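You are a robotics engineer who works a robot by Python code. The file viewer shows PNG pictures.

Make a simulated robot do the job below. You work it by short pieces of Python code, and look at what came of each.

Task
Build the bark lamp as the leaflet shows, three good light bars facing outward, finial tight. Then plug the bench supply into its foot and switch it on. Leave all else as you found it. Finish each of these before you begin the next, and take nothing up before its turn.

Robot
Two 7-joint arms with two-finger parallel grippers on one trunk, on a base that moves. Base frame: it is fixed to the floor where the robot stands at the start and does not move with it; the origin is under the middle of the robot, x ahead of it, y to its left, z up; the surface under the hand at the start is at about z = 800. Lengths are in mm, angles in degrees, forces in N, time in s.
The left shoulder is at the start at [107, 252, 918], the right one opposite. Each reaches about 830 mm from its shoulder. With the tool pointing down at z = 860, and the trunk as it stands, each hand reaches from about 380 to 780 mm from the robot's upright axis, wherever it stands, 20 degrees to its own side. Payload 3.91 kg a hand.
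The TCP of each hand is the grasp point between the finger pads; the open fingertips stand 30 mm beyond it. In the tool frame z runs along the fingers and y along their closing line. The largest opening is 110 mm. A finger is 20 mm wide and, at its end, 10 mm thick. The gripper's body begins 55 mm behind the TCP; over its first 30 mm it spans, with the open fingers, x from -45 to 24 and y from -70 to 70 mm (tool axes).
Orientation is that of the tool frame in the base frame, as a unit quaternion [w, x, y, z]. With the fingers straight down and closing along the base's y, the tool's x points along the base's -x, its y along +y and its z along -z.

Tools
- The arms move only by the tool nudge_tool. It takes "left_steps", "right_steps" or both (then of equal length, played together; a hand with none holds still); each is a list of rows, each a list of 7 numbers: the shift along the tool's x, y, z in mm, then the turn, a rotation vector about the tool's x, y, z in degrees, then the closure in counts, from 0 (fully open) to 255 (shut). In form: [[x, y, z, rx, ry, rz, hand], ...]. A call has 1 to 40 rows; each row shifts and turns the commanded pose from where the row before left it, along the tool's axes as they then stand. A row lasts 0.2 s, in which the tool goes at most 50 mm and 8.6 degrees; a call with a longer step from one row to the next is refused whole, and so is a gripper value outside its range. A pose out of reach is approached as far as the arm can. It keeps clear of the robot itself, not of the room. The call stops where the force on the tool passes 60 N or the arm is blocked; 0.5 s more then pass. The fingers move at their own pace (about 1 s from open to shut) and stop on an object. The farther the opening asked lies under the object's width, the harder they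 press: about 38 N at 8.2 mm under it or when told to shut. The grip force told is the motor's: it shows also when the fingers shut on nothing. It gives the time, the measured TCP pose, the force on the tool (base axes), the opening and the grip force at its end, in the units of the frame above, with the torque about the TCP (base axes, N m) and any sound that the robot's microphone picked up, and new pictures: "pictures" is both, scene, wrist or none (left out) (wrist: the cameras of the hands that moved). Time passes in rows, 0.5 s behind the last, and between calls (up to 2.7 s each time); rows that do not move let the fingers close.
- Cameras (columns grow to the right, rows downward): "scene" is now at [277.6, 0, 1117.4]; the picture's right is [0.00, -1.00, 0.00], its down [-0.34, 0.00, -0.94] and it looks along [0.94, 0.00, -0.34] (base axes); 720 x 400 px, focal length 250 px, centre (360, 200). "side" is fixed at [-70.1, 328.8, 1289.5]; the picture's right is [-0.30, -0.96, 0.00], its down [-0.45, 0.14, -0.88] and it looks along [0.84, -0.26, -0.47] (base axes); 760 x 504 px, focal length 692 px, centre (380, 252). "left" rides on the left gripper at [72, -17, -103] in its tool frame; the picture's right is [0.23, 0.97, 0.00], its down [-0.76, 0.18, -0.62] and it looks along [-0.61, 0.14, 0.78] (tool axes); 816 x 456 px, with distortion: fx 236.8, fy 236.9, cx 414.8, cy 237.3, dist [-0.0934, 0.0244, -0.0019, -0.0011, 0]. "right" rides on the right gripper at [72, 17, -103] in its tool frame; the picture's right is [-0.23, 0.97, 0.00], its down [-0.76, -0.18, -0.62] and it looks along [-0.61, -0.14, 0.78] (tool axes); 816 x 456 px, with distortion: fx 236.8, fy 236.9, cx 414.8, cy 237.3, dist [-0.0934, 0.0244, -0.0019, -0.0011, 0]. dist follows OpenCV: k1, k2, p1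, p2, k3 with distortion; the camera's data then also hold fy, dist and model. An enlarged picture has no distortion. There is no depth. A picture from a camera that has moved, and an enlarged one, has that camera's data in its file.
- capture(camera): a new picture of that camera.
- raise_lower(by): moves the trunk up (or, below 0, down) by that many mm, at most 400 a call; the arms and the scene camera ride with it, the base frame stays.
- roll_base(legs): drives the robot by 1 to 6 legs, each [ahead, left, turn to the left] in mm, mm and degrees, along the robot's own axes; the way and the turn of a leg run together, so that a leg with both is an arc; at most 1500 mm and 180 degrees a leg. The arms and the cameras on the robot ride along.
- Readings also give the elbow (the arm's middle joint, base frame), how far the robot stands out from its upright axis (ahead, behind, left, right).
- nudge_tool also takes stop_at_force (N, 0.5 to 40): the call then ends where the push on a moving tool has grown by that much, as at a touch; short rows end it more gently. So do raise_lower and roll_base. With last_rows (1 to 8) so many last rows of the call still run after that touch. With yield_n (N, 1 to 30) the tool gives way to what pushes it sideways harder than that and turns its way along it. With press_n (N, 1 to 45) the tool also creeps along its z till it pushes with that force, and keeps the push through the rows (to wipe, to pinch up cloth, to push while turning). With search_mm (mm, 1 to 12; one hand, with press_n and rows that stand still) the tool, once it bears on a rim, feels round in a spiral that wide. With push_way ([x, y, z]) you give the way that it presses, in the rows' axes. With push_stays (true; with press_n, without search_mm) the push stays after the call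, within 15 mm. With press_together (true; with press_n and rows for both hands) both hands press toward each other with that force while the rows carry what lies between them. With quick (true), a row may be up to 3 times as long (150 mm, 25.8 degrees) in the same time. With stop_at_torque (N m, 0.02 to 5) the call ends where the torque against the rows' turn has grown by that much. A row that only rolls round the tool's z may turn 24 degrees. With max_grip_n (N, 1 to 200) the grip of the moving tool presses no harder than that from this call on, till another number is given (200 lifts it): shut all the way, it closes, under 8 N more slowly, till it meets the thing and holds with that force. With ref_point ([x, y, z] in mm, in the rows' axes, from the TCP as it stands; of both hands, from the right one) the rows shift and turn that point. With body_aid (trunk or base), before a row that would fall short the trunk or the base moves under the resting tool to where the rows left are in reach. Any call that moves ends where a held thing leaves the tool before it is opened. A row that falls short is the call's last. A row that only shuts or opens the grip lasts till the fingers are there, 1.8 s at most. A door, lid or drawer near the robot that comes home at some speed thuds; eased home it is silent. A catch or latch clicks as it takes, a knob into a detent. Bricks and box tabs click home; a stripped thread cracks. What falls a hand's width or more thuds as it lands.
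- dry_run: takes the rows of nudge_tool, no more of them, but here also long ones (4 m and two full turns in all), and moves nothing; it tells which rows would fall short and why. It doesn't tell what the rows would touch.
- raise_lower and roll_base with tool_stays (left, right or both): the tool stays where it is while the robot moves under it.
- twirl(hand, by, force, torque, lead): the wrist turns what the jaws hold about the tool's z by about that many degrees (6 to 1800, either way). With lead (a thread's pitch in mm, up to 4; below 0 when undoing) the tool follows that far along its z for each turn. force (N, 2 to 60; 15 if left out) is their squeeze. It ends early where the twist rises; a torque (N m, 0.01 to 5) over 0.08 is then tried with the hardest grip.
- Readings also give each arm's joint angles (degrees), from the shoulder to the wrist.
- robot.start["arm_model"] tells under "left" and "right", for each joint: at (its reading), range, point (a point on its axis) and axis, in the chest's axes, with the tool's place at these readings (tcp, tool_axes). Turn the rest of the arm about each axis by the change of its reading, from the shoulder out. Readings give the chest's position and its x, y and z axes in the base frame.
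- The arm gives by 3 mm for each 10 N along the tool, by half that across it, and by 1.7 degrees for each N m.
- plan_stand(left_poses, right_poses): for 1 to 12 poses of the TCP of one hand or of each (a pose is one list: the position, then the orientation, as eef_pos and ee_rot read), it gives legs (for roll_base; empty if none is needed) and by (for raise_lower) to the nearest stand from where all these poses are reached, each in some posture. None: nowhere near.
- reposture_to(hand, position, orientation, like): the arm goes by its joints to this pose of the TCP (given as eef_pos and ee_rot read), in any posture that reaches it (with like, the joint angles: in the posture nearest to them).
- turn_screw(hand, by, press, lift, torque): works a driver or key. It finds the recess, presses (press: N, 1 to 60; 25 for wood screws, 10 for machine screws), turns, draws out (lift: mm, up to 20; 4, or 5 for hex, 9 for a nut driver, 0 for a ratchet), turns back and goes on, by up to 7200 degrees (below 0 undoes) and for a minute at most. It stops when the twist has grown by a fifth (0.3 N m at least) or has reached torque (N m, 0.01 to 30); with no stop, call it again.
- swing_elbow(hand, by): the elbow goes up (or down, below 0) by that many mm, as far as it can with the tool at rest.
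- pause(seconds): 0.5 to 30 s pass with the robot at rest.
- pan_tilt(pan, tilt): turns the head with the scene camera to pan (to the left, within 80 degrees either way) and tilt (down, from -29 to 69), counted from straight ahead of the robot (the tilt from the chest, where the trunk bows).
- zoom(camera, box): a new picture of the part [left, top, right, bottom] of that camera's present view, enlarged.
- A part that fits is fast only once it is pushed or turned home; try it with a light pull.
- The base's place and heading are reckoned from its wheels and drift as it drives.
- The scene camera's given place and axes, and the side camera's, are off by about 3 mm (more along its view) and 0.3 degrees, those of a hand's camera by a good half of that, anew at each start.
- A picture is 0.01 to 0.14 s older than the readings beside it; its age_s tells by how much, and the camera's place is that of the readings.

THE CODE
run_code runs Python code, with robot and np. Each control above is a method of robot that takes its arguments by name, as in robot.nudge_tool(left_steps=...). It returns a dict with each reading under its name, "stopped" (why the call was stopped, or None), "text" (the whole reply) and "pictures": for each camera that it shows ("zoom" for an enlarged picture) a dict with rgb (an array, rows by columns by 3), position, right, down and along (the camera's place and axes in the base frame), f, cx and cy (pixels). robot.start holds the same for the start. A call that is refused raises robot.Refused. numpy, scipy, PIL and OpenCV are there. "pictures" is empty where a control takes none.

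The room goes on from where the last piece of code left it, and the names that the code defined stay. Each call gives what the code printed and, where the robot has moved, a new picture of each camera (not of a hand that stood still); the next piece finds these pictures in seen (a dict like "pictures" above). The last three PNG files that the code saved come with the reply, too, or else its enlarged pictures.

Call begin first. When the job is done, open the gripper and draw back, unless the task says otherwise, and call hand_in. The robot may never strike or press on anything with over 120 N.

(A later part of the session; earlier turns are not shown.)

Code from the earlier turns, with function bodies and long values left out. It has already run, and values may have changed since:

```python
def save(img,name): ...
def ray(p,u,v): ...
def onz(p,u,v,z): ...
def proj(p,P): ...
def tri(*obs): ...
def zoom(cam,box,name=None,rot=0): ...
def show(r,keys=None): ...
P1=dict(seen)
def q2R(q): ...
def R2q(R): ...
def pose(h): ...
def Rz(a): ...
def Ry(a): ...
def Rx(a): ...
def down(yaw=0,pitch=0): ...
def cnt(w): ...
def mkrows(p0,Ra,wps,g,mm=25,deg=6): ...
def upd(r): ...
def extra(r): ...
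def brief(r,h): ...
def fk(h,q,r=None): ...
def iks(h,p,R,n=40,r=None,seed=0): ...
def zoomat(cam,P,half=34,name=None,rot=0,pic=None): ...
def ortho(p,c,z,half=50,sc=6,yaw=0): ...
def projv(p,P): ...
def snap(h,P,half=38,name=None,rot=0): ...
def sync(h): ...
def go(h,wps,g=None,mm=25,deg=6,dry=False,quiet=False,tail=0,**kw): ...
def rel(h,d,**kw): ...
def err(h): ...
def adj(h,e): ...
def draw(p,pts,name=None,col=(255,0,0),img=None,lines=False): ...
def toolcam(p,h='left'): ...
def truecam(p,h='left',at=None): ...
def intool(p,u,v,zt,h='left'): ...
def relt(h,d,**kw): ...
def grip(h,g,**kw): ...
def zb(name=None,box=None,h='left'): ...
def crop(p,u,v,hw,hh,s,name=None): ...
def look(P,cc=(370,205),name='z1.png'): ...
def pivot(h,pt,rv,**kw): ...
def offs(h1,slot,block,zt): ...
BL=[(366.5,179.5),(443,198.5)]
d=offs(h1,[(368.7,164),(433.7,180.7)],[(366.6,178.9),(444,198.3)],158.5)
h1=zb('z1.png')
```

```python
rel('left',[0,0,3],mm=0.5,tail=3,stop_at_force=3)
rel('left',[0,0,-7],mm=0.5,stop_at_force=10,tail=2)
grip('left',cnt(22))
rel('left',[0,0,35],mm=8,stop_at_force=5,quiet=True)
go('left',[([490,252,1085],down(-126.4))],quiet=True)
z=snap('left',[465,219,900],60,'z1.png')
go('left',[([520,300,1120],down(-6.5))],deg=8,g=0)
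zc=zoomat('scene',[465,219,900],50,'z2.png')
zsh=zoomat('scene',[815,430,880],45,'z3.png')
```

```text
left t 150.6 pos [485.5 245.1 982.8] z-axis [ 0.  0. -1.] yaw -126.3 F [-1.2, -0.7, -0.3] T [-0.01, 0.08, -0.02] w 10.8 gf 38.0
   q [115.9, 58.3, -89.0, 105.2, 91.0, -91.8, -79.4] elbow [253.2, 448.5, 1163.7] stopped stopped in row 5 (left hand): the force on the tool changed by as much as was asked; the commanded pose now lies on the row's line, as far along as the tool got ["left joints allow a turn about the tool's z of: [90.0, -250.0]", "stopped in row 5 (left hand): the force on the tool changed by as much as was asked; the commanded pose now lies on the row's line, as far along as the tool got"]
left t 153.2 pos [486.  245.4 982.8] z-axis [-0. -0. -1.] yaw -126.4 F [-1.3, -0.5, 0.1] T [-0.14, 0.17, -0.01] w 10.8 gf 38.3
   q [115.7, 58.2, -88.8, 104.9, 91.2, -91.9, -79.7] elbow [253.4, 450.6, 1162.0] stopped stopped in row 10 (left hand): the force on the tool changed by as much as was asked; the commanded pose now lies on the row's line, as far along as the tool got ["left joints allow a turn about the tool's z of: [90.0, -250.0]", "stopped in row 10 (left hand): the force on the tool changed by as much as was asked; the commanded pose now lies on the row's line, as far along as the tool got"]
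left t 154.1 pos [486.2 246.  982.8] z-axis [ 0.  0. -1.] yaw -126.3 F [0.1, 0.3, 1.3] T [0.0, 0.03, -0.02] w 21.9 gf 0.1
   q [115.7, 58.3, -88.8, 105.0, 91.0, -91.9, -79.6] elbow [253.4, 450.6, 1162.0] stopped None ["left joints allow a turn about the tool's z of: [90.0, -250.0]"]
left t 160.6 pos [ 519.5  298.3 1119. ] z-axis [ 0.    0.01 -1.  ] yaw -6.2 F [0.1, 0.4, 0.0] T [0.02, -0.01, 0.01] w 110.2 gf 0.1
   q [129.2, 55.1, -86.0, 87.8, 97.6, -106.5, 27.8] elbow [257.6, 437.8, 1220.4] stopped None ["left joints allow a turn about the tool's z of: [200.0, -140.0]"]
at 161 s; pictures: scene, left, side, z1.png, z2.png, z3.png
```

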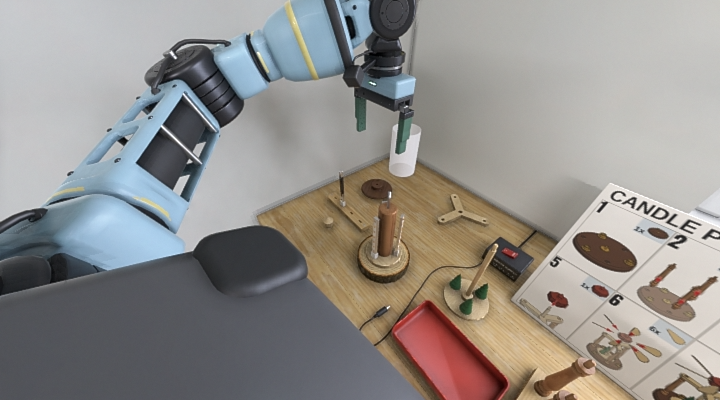

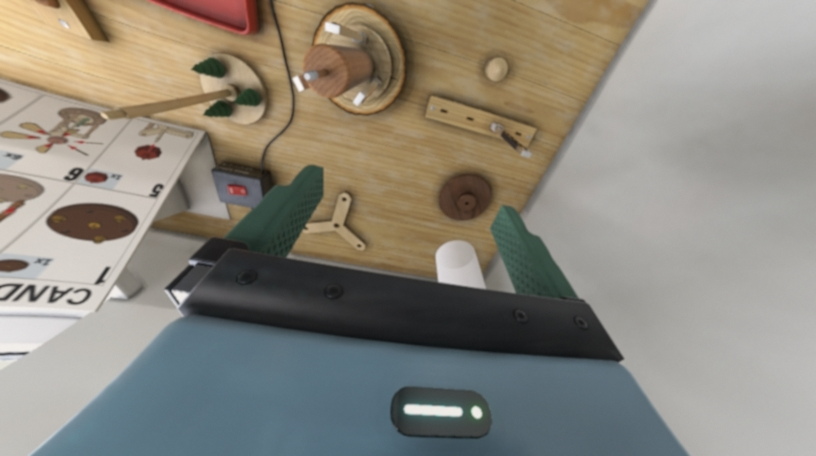

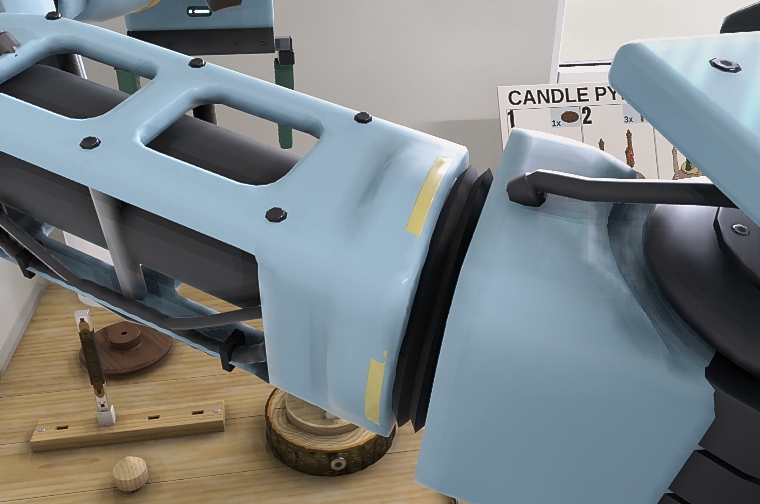

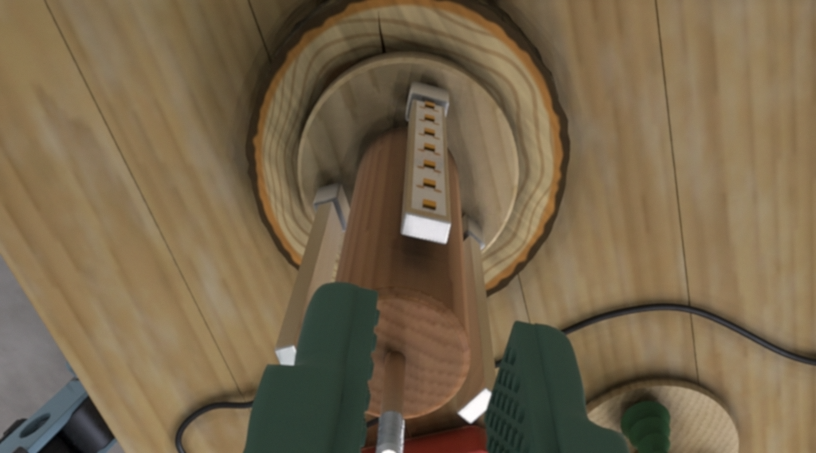

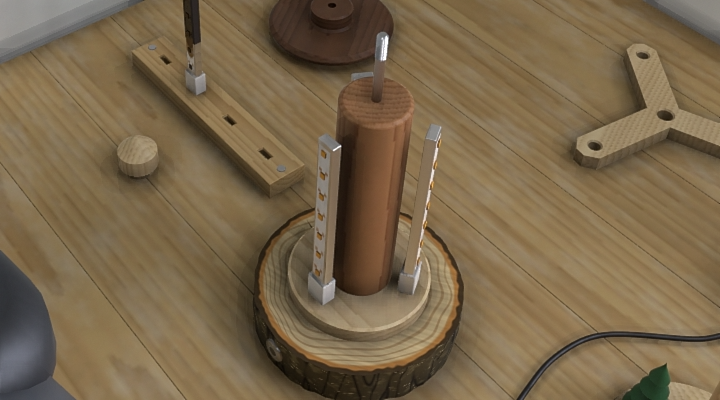

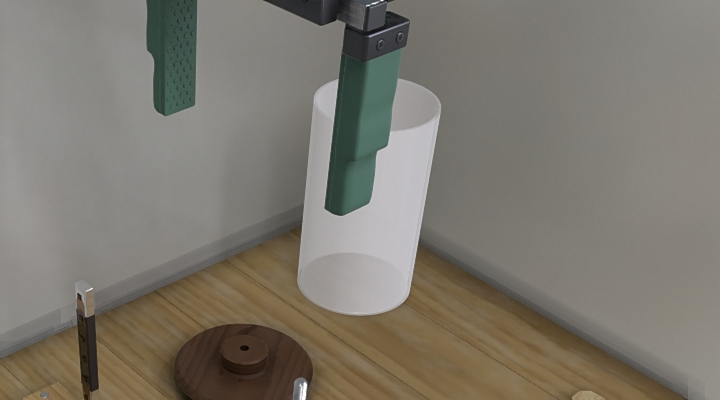

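```python
PS=dict(seen)
go('left',[([460,260,1130],down(85))],deg=8,tail=2)
A1=robot.capture(camera='left')['pictures']['left']; zA=zoom('left',[500,0,816,300],'z1.png')
go('left',[([440,120,1130],down(85))],deg=8,tail=2)
A2=robot.capture(camera='left')['pictures']['left']; zB=zoom('left',[500,0,816,300],'z2.png')
```

```text
left t 163.5 pos [ 461.2  259.2 1128.8] z-axis [-0.  0. -1.] yaw 85.1 F [-0.2, -0.4, -0.4] T [-0.03, 0.0, 0.01] w 110.2 gf 0.1
   q [136.4, 58.9, -87.8, 103.0, 105.5, -107.1, 131.6] elbow [237.5, 449.8, 1222.7] stopped None ["left joints allow a turn about the tool's z of: [300.0, -40.0]"]
left t 165.3 pos [ 438.7  119.5 1127.1] z-axis [ 0.01  0.01 -1.  ] yaw 84.9 F [0.2, -0.1, -0.7] T [0.0, 0.03, 0.01] w 110.2 gf 0.0
   q [136.1, 42.7, -87.4, 108.6, 110.0, -101.0, 152.9] elbow [296.3, 387.8, 1254.1] stopped None ["left joints allow a turn about the tool's z of: [330.0, -20.0]"]
at 165 s; pictures: scene, left, side, z1.png, z2.png
```

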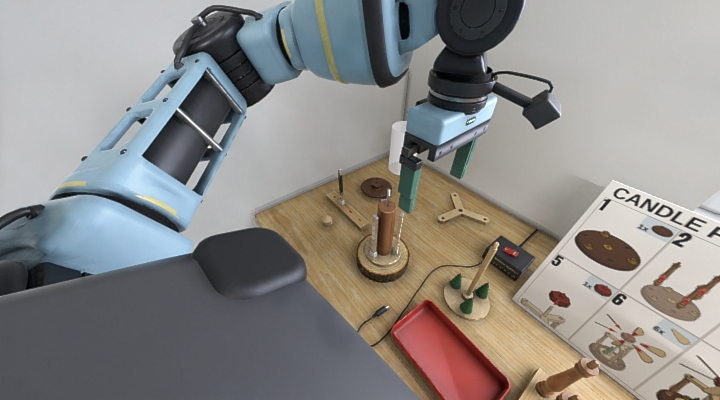

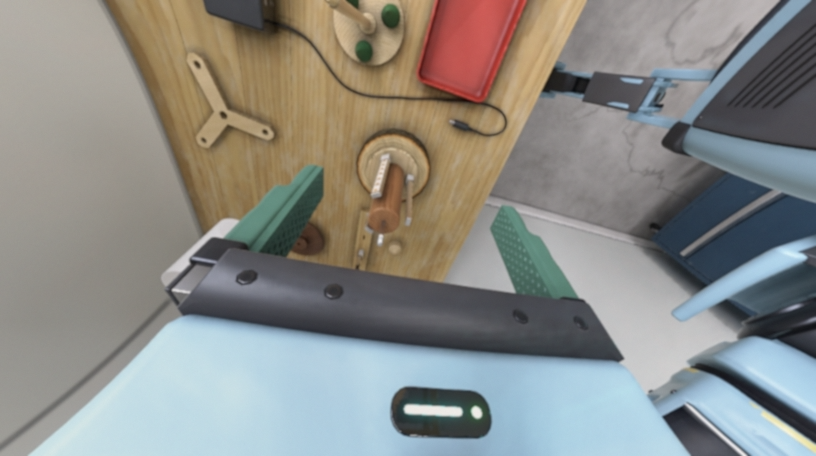

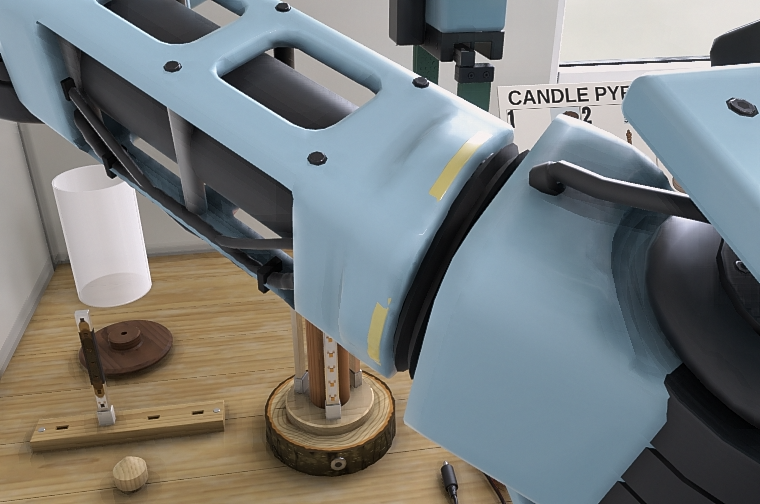

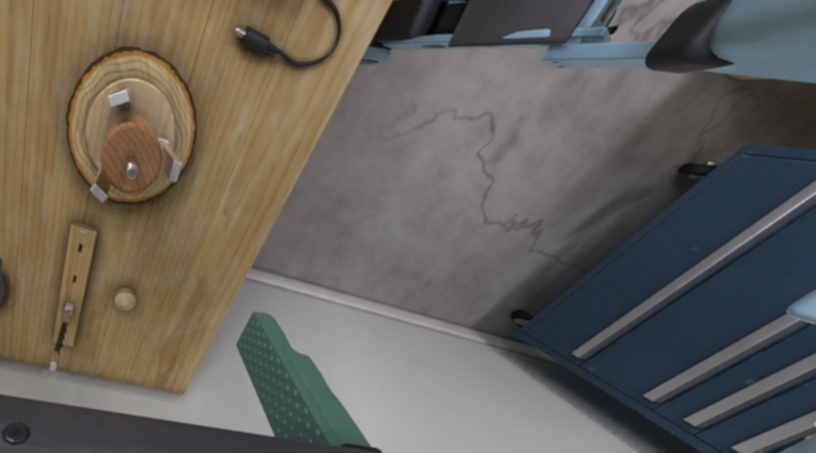

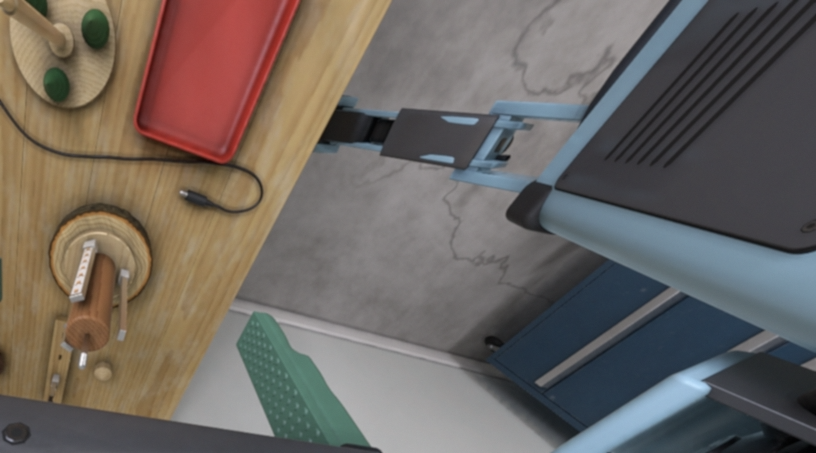

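```python
print('trunk corner',tri((zA,646,62),(zB,507,215)))
print('thigh plate front',tri((zA,450,46),(zB,380,154)))
print('thigh plate back',tri((zA,570,41),(zB,468,168)))
print('cab corner',tri((zA,520,334),(zB,489,360)),tri((zA,745,147),(zB,607,262)))
zs=zoom('side',[30,150,200,320],'z1.png')
save(zsh['rgb'],'z2.png')
```

```text
trunk corner (array([ -5.13,  95.17, 820.13]), [1.1, 1.1])
thigh plate front (array([ 18.84,  67.75, 576.73]), [0.91, 0.91])
thigh plate back (array([-48.72,  62.22, 682.74]), [0.59, 0.59])
cab corner (array([-1176.25,   710.4 ,   151.42]), [2.97, 2.97]) (array([-226.62,  134.51,  792.53]), [0.26, 0.26])
at 165 s; pictures: z1.png, z2.png
```

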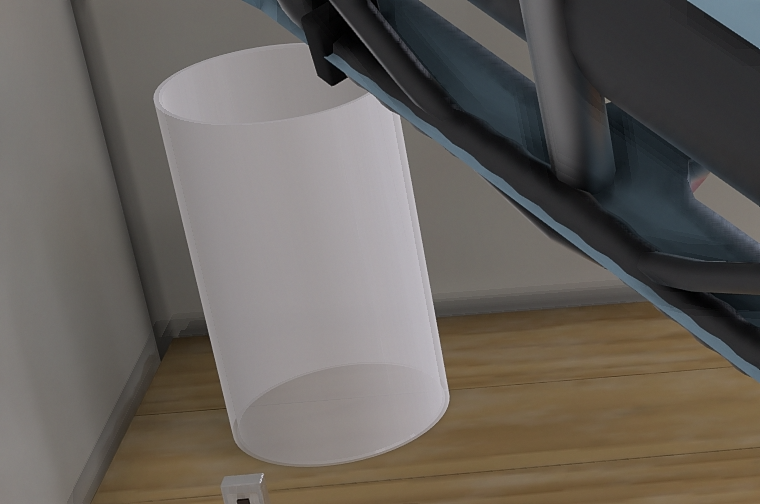

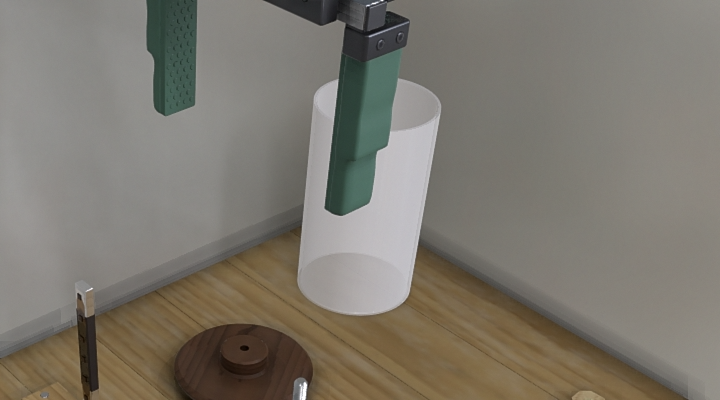

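```python
def fitcirc(P):
    P=np.array(P)[:,:2]; A=np.c_[2*P,np.ones(len(P))]; s=np.linalg.lstsq(A,(P**2).sum(1),rcond=None)[0]
    r=np.sqrt(s[2]+s[0]**2+s[1]**2); return s[:2],round(r,2),np.round(np.linalg.norm(P-s[:2],axis=1)-r,2)
def circ(p,uvs,z): return fitcirc([onz(p,u,v,z) for u,v in uvs])
print(circ(zs,[(233,430),(450,398),(305,466),(375,364),(400,446)],800))
print(circ(zsh,[(298,283),(411,285),(356,315),(355,252)],800))
for z in (955,960,965,970):
    print(z,circ(zs,[(154,97),(225,125),(300,43),(200,61),(320,112)],z),circ(zsh,[(314,97),(441,107),(393,131),(405,81),(335,80)],z))
print('leaflet TL',tri((P1['scene'],553,207),(P1['right'],329,174)))
print('leaflet BL',onz(P1['right'],343,2,800))
```

```text
(array([819.09, 434.03]), np.float64(46.68), array([ 0.81,  1.12, -0.58, -0.94, -0.45]))
(array([818.36, 427.61]), np.float64(47.22), array([ 0.58,  0.6 , -0.63, -0.56]))
955 (array([844.62, 437.98]), np.float64(48.15), array([-0.52,  0.51, -0.04,  0.32, -0.28])) (array([832.33, 438.65]), np.float64(47.47), array([ 0.49,  1.3 , -0.88, -1.12,  0.17]))
960 (array([830.94, 436.35]), np.float64(47.43), array([-0.52,  0.5 , -0.04,  0.31, -0.27])) (array([823.65, 432.87]), np.float64(46.86), array([ 0.48,  1.28, -0.87, -1.11,  0.17]))
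965 (array([817.27, 434.72]), np.float64(46.71), array([-0.51,  0.5 , -0.04,  0.31, -0.27])) (array([814.96, 427.08]), np.float64(46.25), array([ 0.47,  1.27, -0.85, -1.09,  0.17]))
970 (array([803.6 , 433.09]), np.float64(45.99), array([-0.5 ,  0.49, -0.04,  0.31, -0.26])) (array([806.28, 421.3 ]), np.float64(45.65), array([ 0.47,  1.25, -0.84, -1.08,  0.16]))
leaflet TL (array([ 392.6 , -235.44, 1064.3 ]), [2.07, 2.07])
leaflet BL [ 245.23 -214.92  800.  ]
at 165 s; pictures: none, as the robot has not moved
```

```python
go('left',[([470,180,1130],down(0))],deg=8,quiet=True)
r=upd(robot.roll_base(legs=[[0,90,0],[116,0,-15]])); print(r['text']); sync('left'); sync('right')
```

```text
t: 170.9
left_eef_pos: [632.7, 123.2, 1127.9]
left_ee_rot: [0.002, 0.132, 0.991, 0.002]
left_wrist_force: [0.1, 0.6, 0.3]
left_torque: [0.0, -0.01, 0.0]
left_width: 110.2
left_gripper_force: 0.1
left_joint angles: [132.3, 48.4, -84.1, 103.0, 105.5, -105.4, 57.3]
left_elbow: [518.1, 393.6, 1229.2]
right_eef_pos: [490.2, -366.6, 1364.2]
right_ee_rot: [0.037, 0.129, 0.991, -0.004]
right_wrist_force: [0.2, 0.6, 0.7]
right_torque: [-0.01, 0.02, -0.02]
right_width: 110.3
right_gripper_force: 0.1
right_joint angles: [-10.0, 146.7, 72.9, 70.0, -53.8, 115.2, -141.8]
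right_elbow: [229.4, -453.2, 1386.9]
trunk travel left (down, up): [-416.0, 98.0]
robot x, y, heading: [107.0, 5.9, -15.1]
stands out: [524.0, 285.0, 551.0, 487.0]
chest position: [149.7, -4.9, 1162.5]
chest axes: [[0.8744, -0.2358, -0.424], [0.2603, 0.9655, -0.0001], [0.4094, -0.1103, 0.9057]]
head pan, tilt: [45.0, 41.9]
at 171 s; pictures: scene, right, left, side
```

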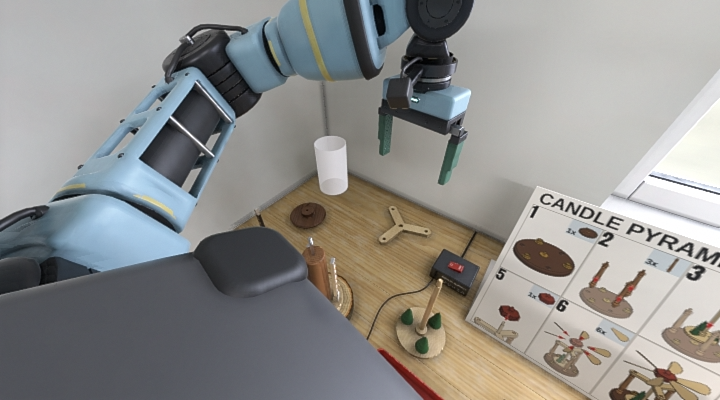

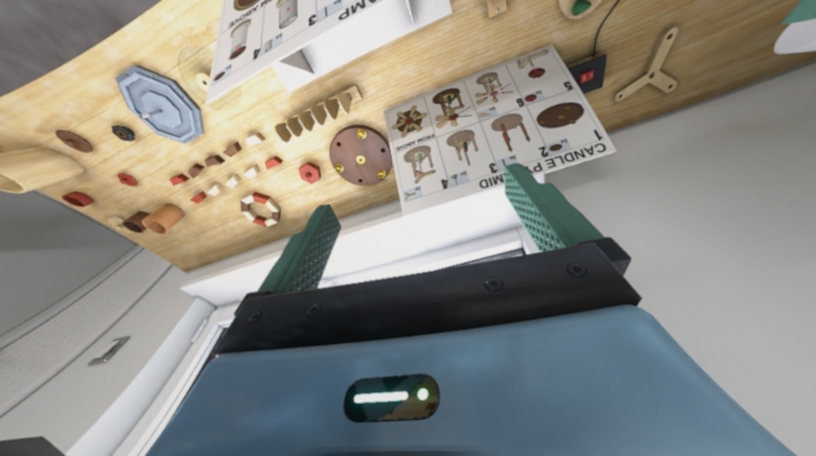

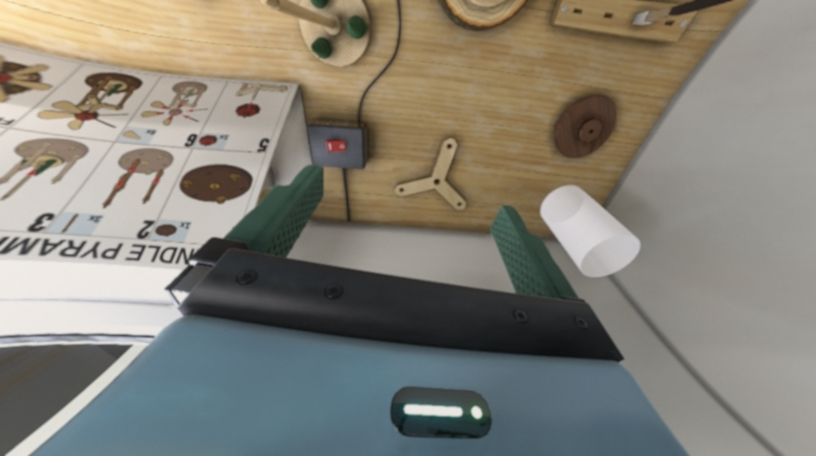

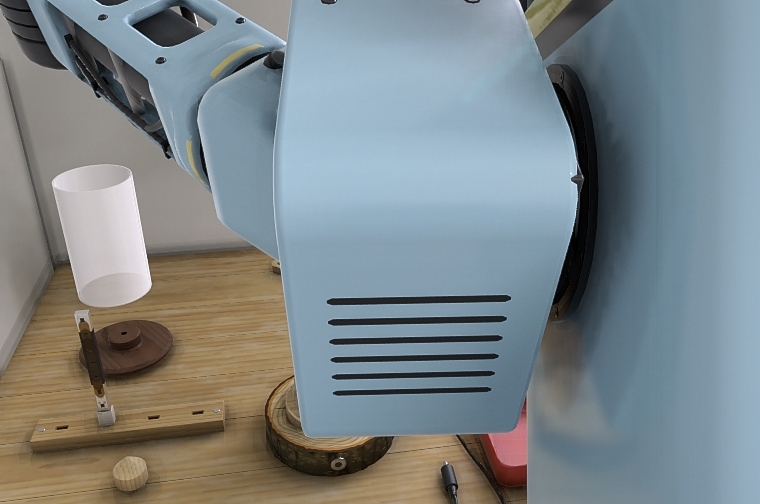

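```python
wp=[([760,200,1080],down(-7)),([800,330,1050],None),([815,428,1030],None)]
go('left',wp+[([818,431,960],None)],dry=True)
E=[]
for w in wp:
    r=go('left',[w],mm=20,stop_at_force=None) if False else go('left',[w],mm=20); E.append(err('left'))
print(np.array(E))
zl=zb('z1.png',[270,80,560,270])
```

```text
every row is in reach
left t 173.0 pos [ 759.7  200.  1080.7] z-axis [-0.  0. -1.] yaw -7.3 F [-0.2, 0.0, -0.2] T [0.02, -0.05, 0.04] w 110.2 gf 0.1
   q [128.3, 47.5, -89.6, 76.0, 96.1, -101.8, 37.0] elbow [524.2, 386.2, 1204.2] stopped None ["left joints allow a turn about the tool's z of: [210.0, -130.0]"]
left t 174.8 pos [ 799.7  331.5 1049.2] z-axis [-0.  0. -1.] yaw -6.8 F [-0.5, 0.5, -0.3] T [0.0, -0.01, -0.02] w 110.2 gf 0.1
   q [122.4, 53.5, -87.8, 60.6, 89.9, -99.7, 15.5] elbow [512.0, 415.3, 1187.7] stopped None ["left joints allow a turn about the tool's z of: [180.0, -150.0]"]
left t 176.4 pos [ 815.8  428.4 1029.7] z-axis [-0.  0. -1.] yaw -6.8 F [0.5, -0.5, -0.2] T [-0.04, 0.01, 0.02] w 110.2 gf 0.0
   q [120.1, 53.7, -86.5, 42.5, 86.4, -97.8, -3.0] elbow [508.1, 419.5, 1178.9] stopped None ["left joints allow a turn about the tool's z of: [170.0, -170.0]"]
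[[-0.3   0.    0.7   0.24  0.21 -0.34]
 [-0.3   1.5  -0.8   0.01  0.23  0.23]
 [ 0.8   0.4  -0.3   0.01  0.23  0.23]]
at 176 s; pictures: scene, left, side, z1.png
```

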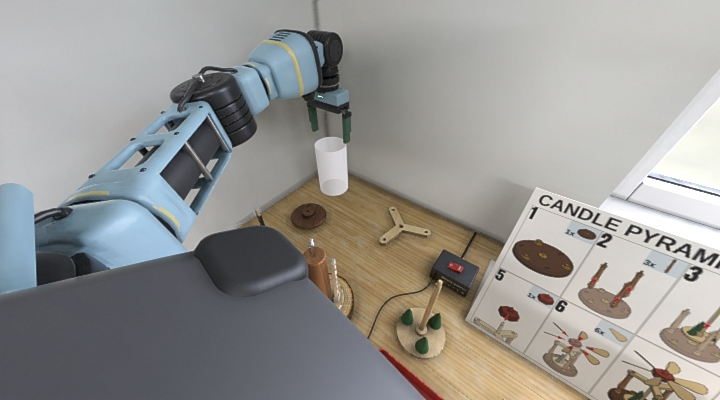

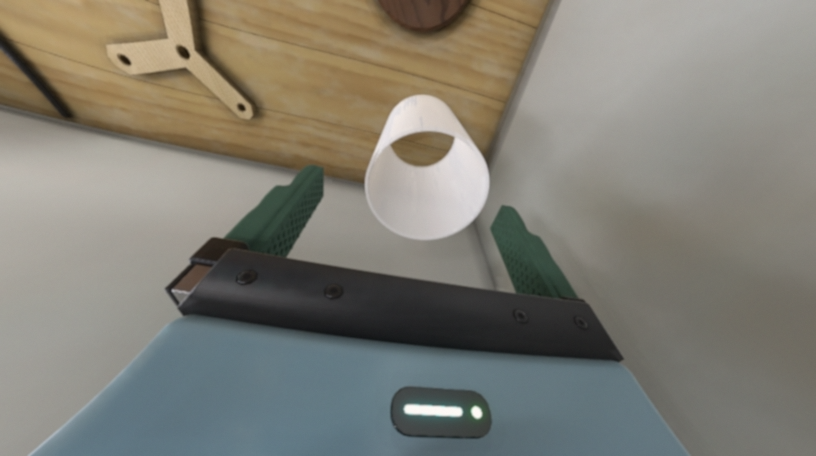

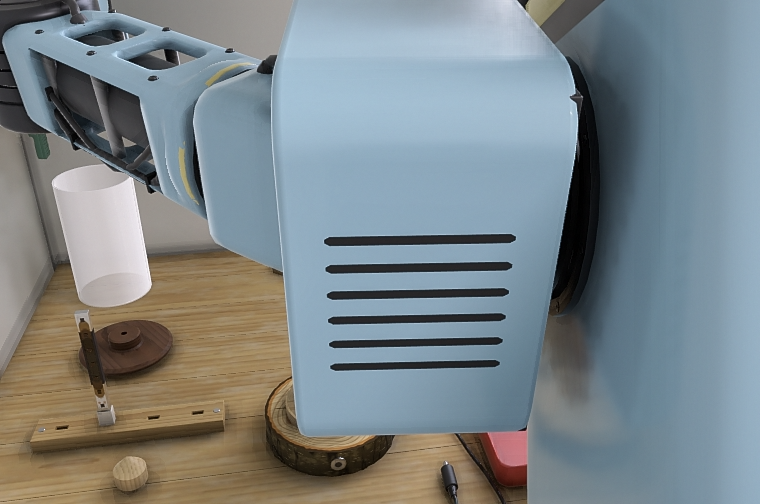

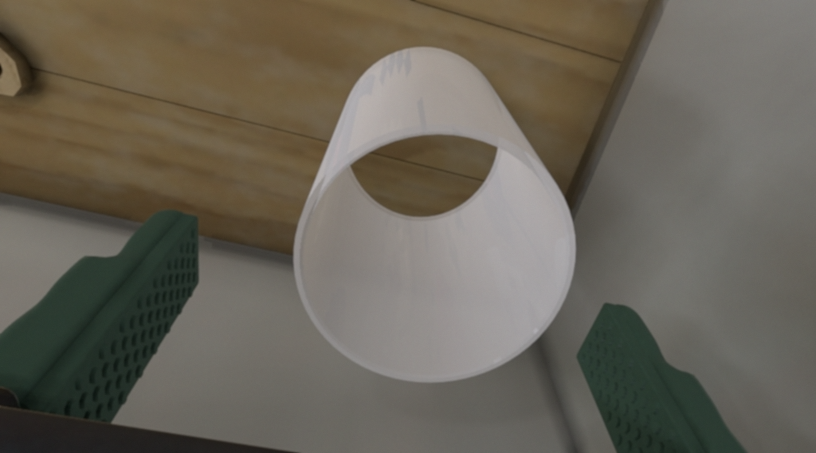

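```python
tc=toolcam(zl)
for zt in (63,66,69):
    print(zt,'outer',circ(tc,[(293.5,260),(576,250),(430,382),(335,350),(545,335),(303,300),(568,290)],zt))
    print(zt,'inner near',[np.round(onz(tc,*uv,zt)[:2],1) for uv in [(440,135),(350,166),(500,148)]])
for zt in (227,230):
    print(zt,'bottom out',[np.round(onz(tc,*uv,zt)[:2],1) for uv in [(425,46),(365,72),(480,72)]])
    print(zt,'bottom in',circ(tc,[(420,217),(360,183),(490,172),(385,207),(465,203)],zt))
```

```text
63 outer (array([-9.78, 13.28]), np.float64(48.31), array([ 0.23, -0.05, -0.68,  0.6 ,  0.85, -0.49, -0.5 ]))
63 inner near [array([35. ,  2.9]), array([ 20.2, -21.3]), array([35.6, 21.3])]
66 outer (array([-11.29,  13.81]), np.float64(49.19), array([ 0.24, -0.05, -0.69,  0.61,  0.87, -0.5 , -0.51]))
66 inner near [array([34.3,  3.3]), array([ 19.3, -21.4]), array([34.9, 22. ])]
69 outer (array([-12.79,  14.34]), np.float64(50.06), array([ 0.24, -0.05, -0.7 ,  0.62,  0.88, -0.51, -0.52]))
69 inner near [array([33.6,  3.6]), array([ 18.3, -21.5]), array([34.2, 22.7])]
227 bottom out [array([38. ,  2.2]), array([ 18.7, -26.7]), array([33. , 34.4])]
227 bottom in (array([-10.43,  13.21]), np.float64(44.32), array([-0.08,  0.07, -0.1 , -0.08,  0.18]))
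230 bottom out [array([37.6,  2.3]), array([ 18.2, -26.8]), array([32.7, 34.9])]
230 bottom in (array([-11.19,  13.48]), np.float64(44.73), array([-0.08,  0.07, -0.1 , -0.08,  0.18]))
at 176 s; pictures: none, as the robot has not moved
```

```python
print('wall',[np.round(onz(tc,*uv,230)) for uv in [(648,0),(607,100),(565,200)]],'back',[np.round(onz(tc,*uv,230)) for uv in [(0,192),(290,253)]])
relt('left',[-10.3,13.1,0],mm=8,stop_at_force=5,quiet=True)
relt('left',[0,0,27],mm=8,stop_at_force=4,tail=2)
zl=zb('z1.png',[270,90,560,290])
```

```text
wall [array([ 83., 109., 230.]), array([ 36., 109., 230.]), array([-23., 110., 230.])] back [array([ -99., -238.,  230.]), array([-99., -57., 230.])]
left t 179.1 pos [ 826.9  440.2 1003.3] z-axis [-0.  0. -1.] yaw -6.8 F [-0.3, 0.2, -0.5] T [-0.03, -0.02, -0.01] w 110.2 gf 0.0
   q [117.1, 50.0, -85.7, 33.2, 85.6, -94.8, -8.7] elbow [520.3, 402.0, 1171.9] stopped None ["left joints allow a turn about the tool's z of: [160.0, -180.0]"]
at 179 s; pictures: scene, left, side, z1.png
```

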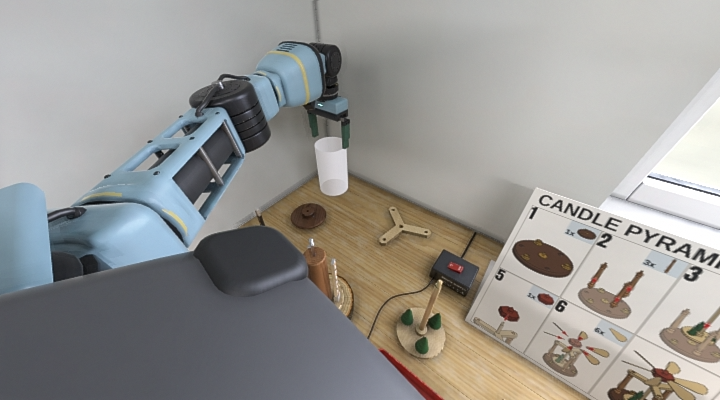

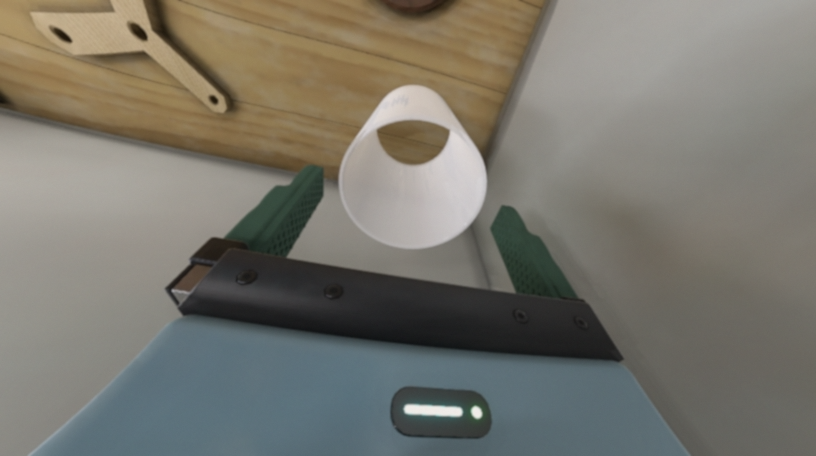

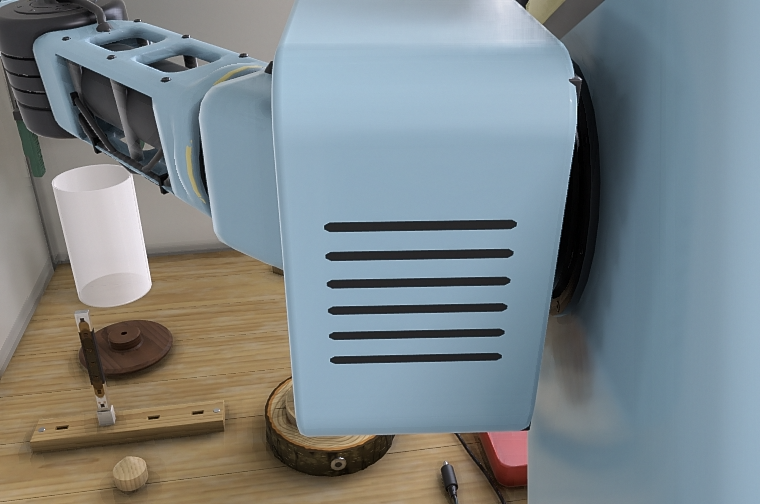

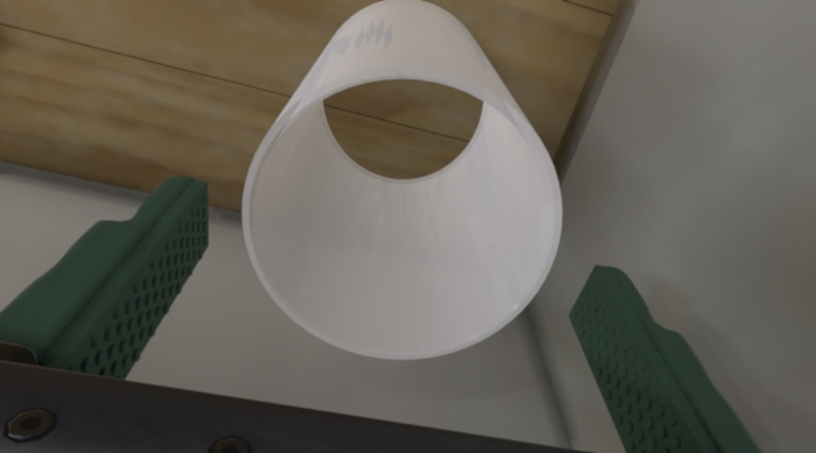

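```python
tc=toolcam(zl)
for zt in (33,36,39):
    c=circ(tc,[(242,215),(562,212),(402,360),(290,322),(515,320),(252,262),(552,262)],zt)
    print(zt,c,[np.round(np.linalg.norm(onz(tc,*uv,zt)[:2]-c[0]),1) for uv in [(405,79),(323,99),(484,101)]])
print(circ(tc,[(405,180),(323,101),(484,104),(345,152),(462,153)],203))
```

```text
33 (array([ 1.59, -0.9 ]), np.float64(47.09), array([-0.03,  0.26, -0.6 ,  0.84,  0.36, -0.47, -0.38])) [np.float64(45.2), np.float64(45.1), np.float64(45.3)]
36 (array([-0.  , -0.56]), np.float64(48.13), array([-0.04,  0.27, -0.61,  0.86,  0.37, -0.48, -0.38])) [np.float64(46.2), np.float64(46.1), np.float64(46.3)]
39 (array([-1.59, -0.23]), np.float64(49.17), array([-0.04,  0.28, -0.62,  0.88,  0.37, -0.49, -0.39])) [np.float64(47.2), np.float64(47.1), np.float64(47.3)]
(array([-0.24, -0.78]), np.float64(45.52), array([ 0.18,  0.08,  0.03, -0.18, -0.11]))
at 179 s; pictures: none, as the robot has not moved
```

```python
relt('left',[0.2,-0.9,4],mm=4,quiet=True,stop_at_force=3)
relt('left',[0,0,40],mm=5,stop_at_force=3,tail=2)
zl=zb('z1.png',[250,70,580,310])
```

```text
left t 182.1 pos [826.  439.8 959.6] z-axis [-0.  0. -1.] yaw -6.8 F [-0.1, -0.1, -0.4] T [0.0, -0.02, 0.02] w 110.2 gf 0.1
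   q [115.2, 51.1, -91.5, 35.4, 91.1, -89.3, -7.4] elbow [518.8, 405.7, 1153.6] stopped None ["left joints allow a turn about the tool's z of: [160.0, -180.0]"]
at 182 s; pictures: scene, left, side, z1.png
```

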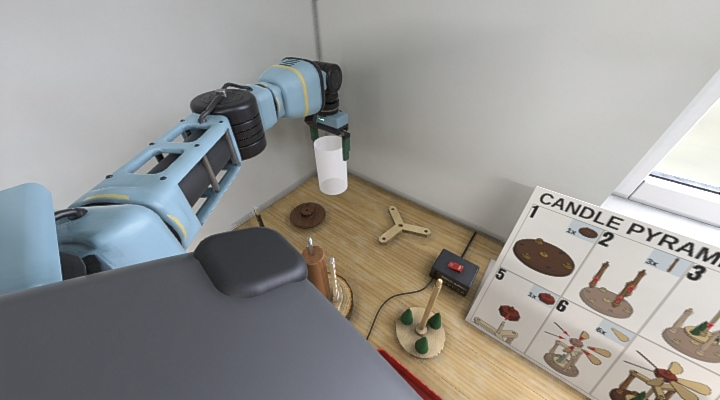

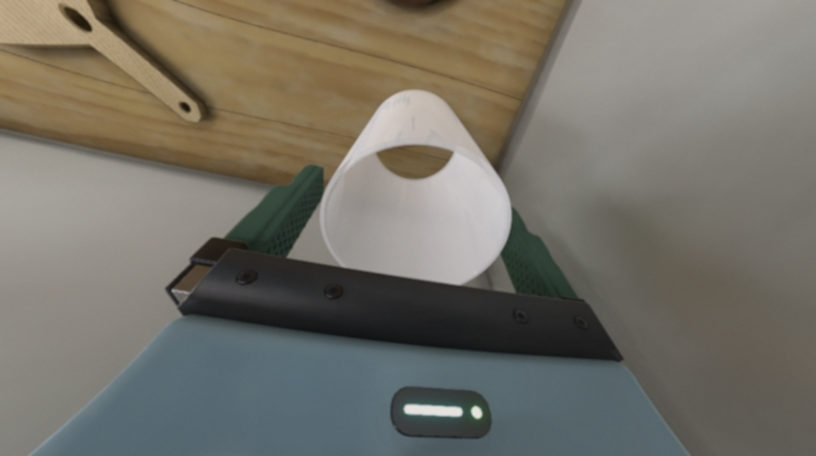

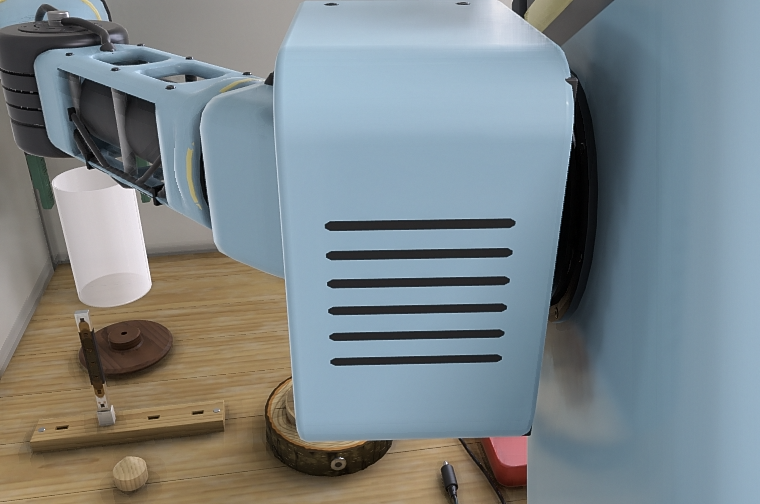

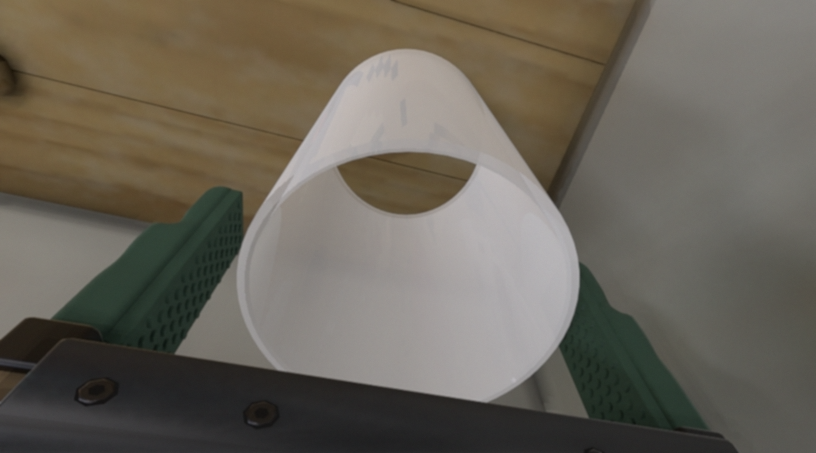

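```python
tc=toolcam(zl)
for zt in (-11,-9,-7):
    print(zt,circ(tc,[(237,275),(580,275),(275,368),(495,402),(548,358),(258,212)],zt), circ(tc,[(405,152),(337,167),(477,164),(246,275),(571,275)],zt))
print(circ(tc,[(405,214),(338,168),(477,166),(365,201),(450,200)],160))
grip('left',255,max_grip_n=15)
s0=zb(None,[250,70,580,310])
rel('left',[0,0,20],mm=4,tail=3)
s1=zb('z1.png',[250,70,580,310])
```

```text
-11 (array([2.74, 0.8 ]), np.float64(46.77), array([-0.09,  0.15, -0.22,  0.66, -0.73,  0.23])) (array([2.92, 0.94]), np.float64(44.5), array([ 0.1 , -0.2 ,  0.08,  0.06, -0.04]))
-9 (array([1.2 , 1.17]), np.float64(47.78), array([-0.09,  0.15, -0.23,  0.67, -0.75,  0.23])) (array([1.39, 1.31]), np.float64(45.47), array([ 0.1 , -0.2 ,  0.08,  0.06, -0.04]))
-7 (array([-0.34,  1.53]), np.float64(48.8), array([-0.09,  0.15, -0.23,  0.69, -0.77,  0.24])) (array([-0.15,  1.68]), np.float64(46.44), array([ 0.1 , -0.2 ,  0.09,  0.06, -0.05]))
(array([0.47, 1.12]), np.float64(45.9), array([-0.02, -0.05,  0.04,  0.08, -0.06]))
left t 183.7 pos [826.  440.  959.6] z-axis [-0.  0. -1.] yaw -6.8 F [0.1, 0.5, 0.0] T [-0.02, 0.01, 0.01] w 95.7 gf 15.2
   q [115.2, 51.1, -91.4, 35.4, 91.1, -89.3, -7.5] elbow [518.8, 405.7, 1153.6] stopped None ["left joints allow a turn about the tool's z of: [160.0, -180.0]"]
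left t 185.5 pos [826.2 438.7 980.2] z-axis [-0.  0. -1.] yaw -6.8 F [-0.2, 0.0, -1.3] T [-0.03, -0.01, 0.0] w 95.7 gf 15.1
   q [117.3, 51.1, -91.0, 35.3, 90.1, -91.6, -7.5] elbow [519.3, 405.2, 1165.6] stopped None ["left joints allow a turn about the tool's z of: [160.0, -180.0]"]
at 186 s; pictures: scene, left, side, z1.png
```

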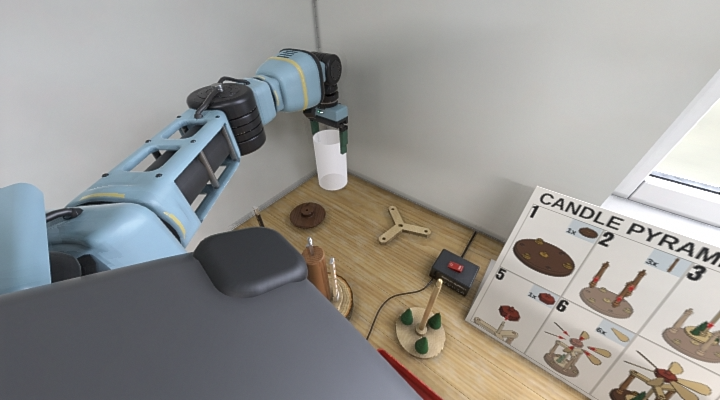

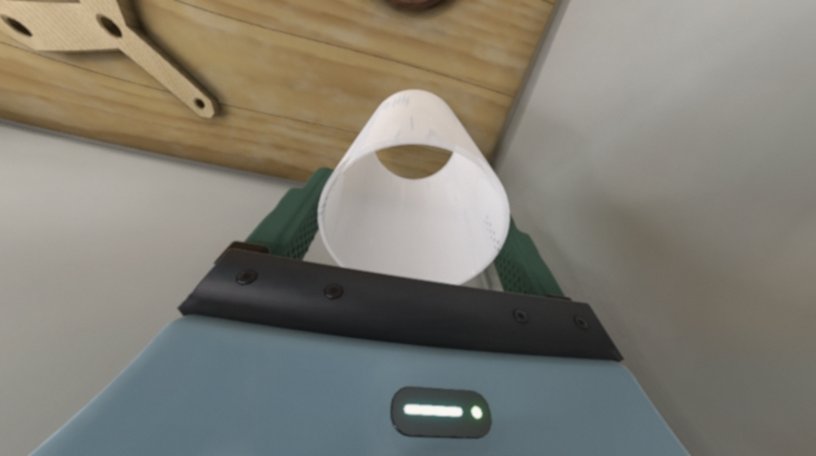

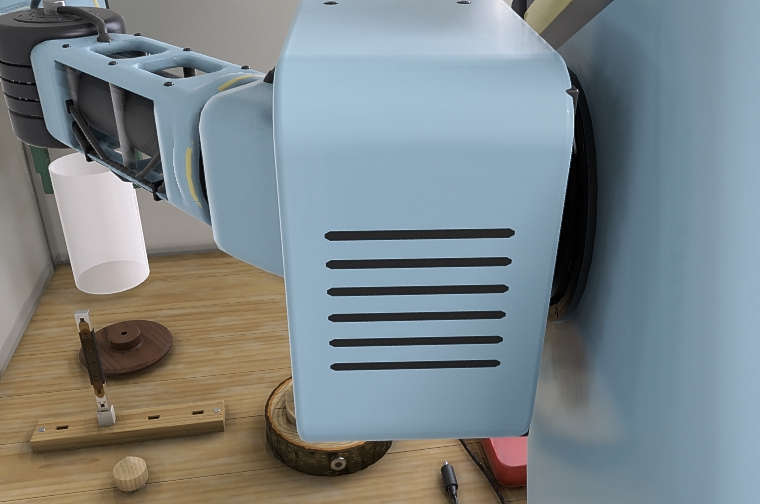

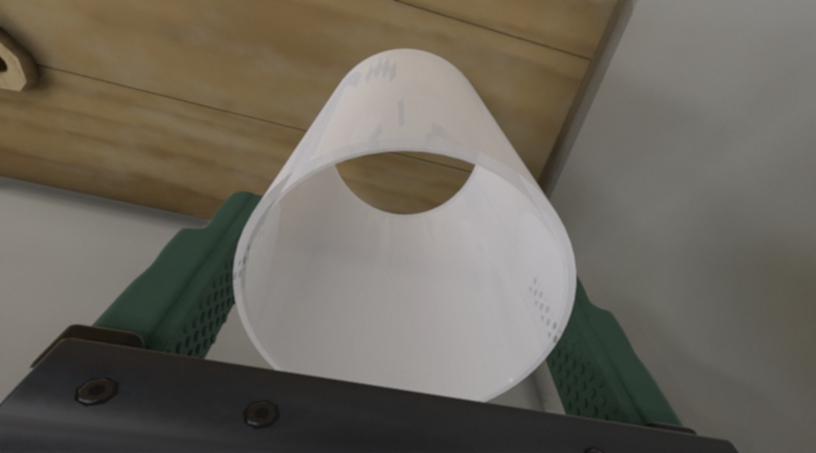

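```python
wp=[([805,415,1040],None),([750,330,1120],None),([690,220,1190],None),([650,160,1225],down(-15))]
x=go('left',wp,dry=True)
if 'every row is in reach' in x['text']:
    go('left',wp,mm=15)
```

```text
every row is in reach
left t 192.0 pos [ 651.9  160.2 1226.3] z-axis [ 0. -0. -1.] yaw -14.8 F [-0.7, -1.3, -1.8] T [0.02, -0.03, -0.03] w 95.7 gf 15.0
   q [148.9, 46.9, -93.2, 89.3, 113.6, -111.3, 46.5] elbow [491.3, 393.9, 1292.3] stopped None ["left joints allow a turn about the tool's z of: [220.0, -130.0]"]
at 192 s; pictures: scene, left, side
```

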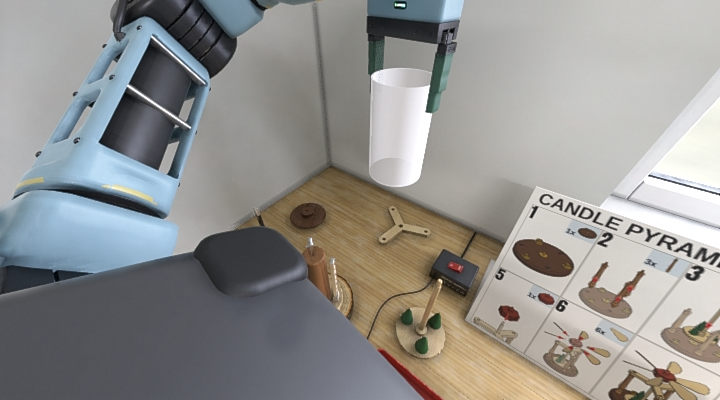

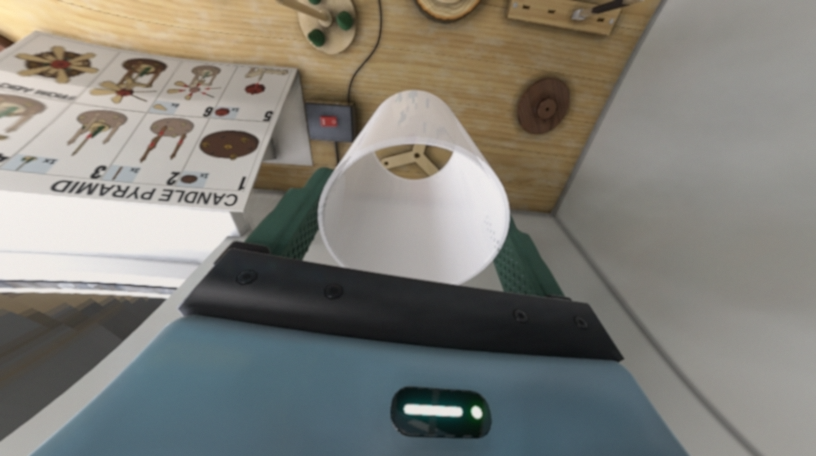

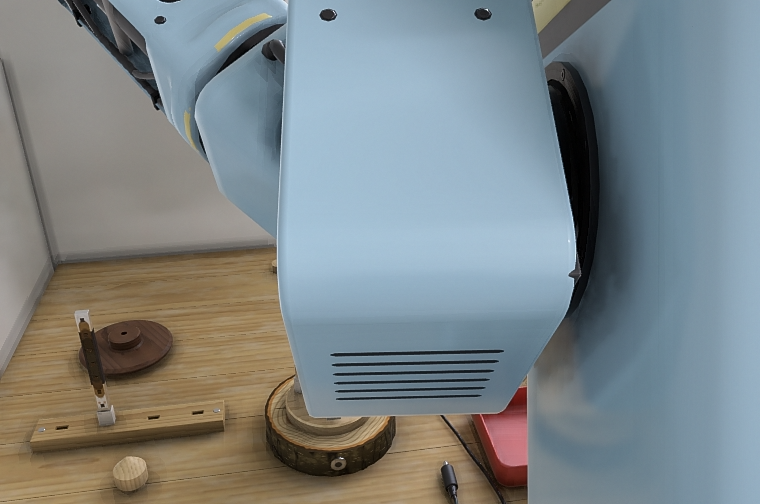

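```python
r=upd(robot.roll_base(legs=[[-54,-78,0],[0,0,10]])); print(r['text']); sync('left'); sync('right')
zl=snap('left',[470,222,950],60,'z1.png')
```

```text
t: 194.4
left_eef_pos: [544.2, 190.7, 1224.3]
left_ee_rot: [0.001, 0.043, 0.999, 0.001]
left_wrist_force: [0.0, -0.2, -1.6]
left_torque: [-0.02, 0.0, -0.03]
left_width: 95.7
left_gripper_force: 14.9
left_joint angles: [148.8, 46.9, -93.2, 89.4, 113.6, -111.3, 46.6]
left_elbow: [344.2, 395.6, 1291.1]
right_eef_pos: [476.9, -356.3, 1364.0]
right_ee_rot: [0.037, 0.042, 0.998, -0.002]
right_wrist_force: [-0.3, 0.0, 0.8]
right_torque: [0.0, -0.01, -0.03]
right_width: 110.3
right_gripper_force: 0.2
right_joint angles: [-10.2, 146.6, 72.9, 70.3, -53.9, 115.1, -141.7]
right_elbow: [236.8, -484.5, 1389.2]
trunk travel left (down, up): [-417.0, 97.0]
robot x, y, heading: [36.1, -51.6, -5.1]
stands out: [534.0, 284.0, 545.0, 487.0]
chest position: [78.6, -56.9, 1164.1]
chest axes: [[0.9025, -0.0818, -0.4228], [0.0901, 0.9959, -0.0003], [0.4211, -0.0378, 0.9062]]
head pan, tilt: [45.0, 41.9]
at 194 s; pictures: scene, right, left, side, z1.png
```

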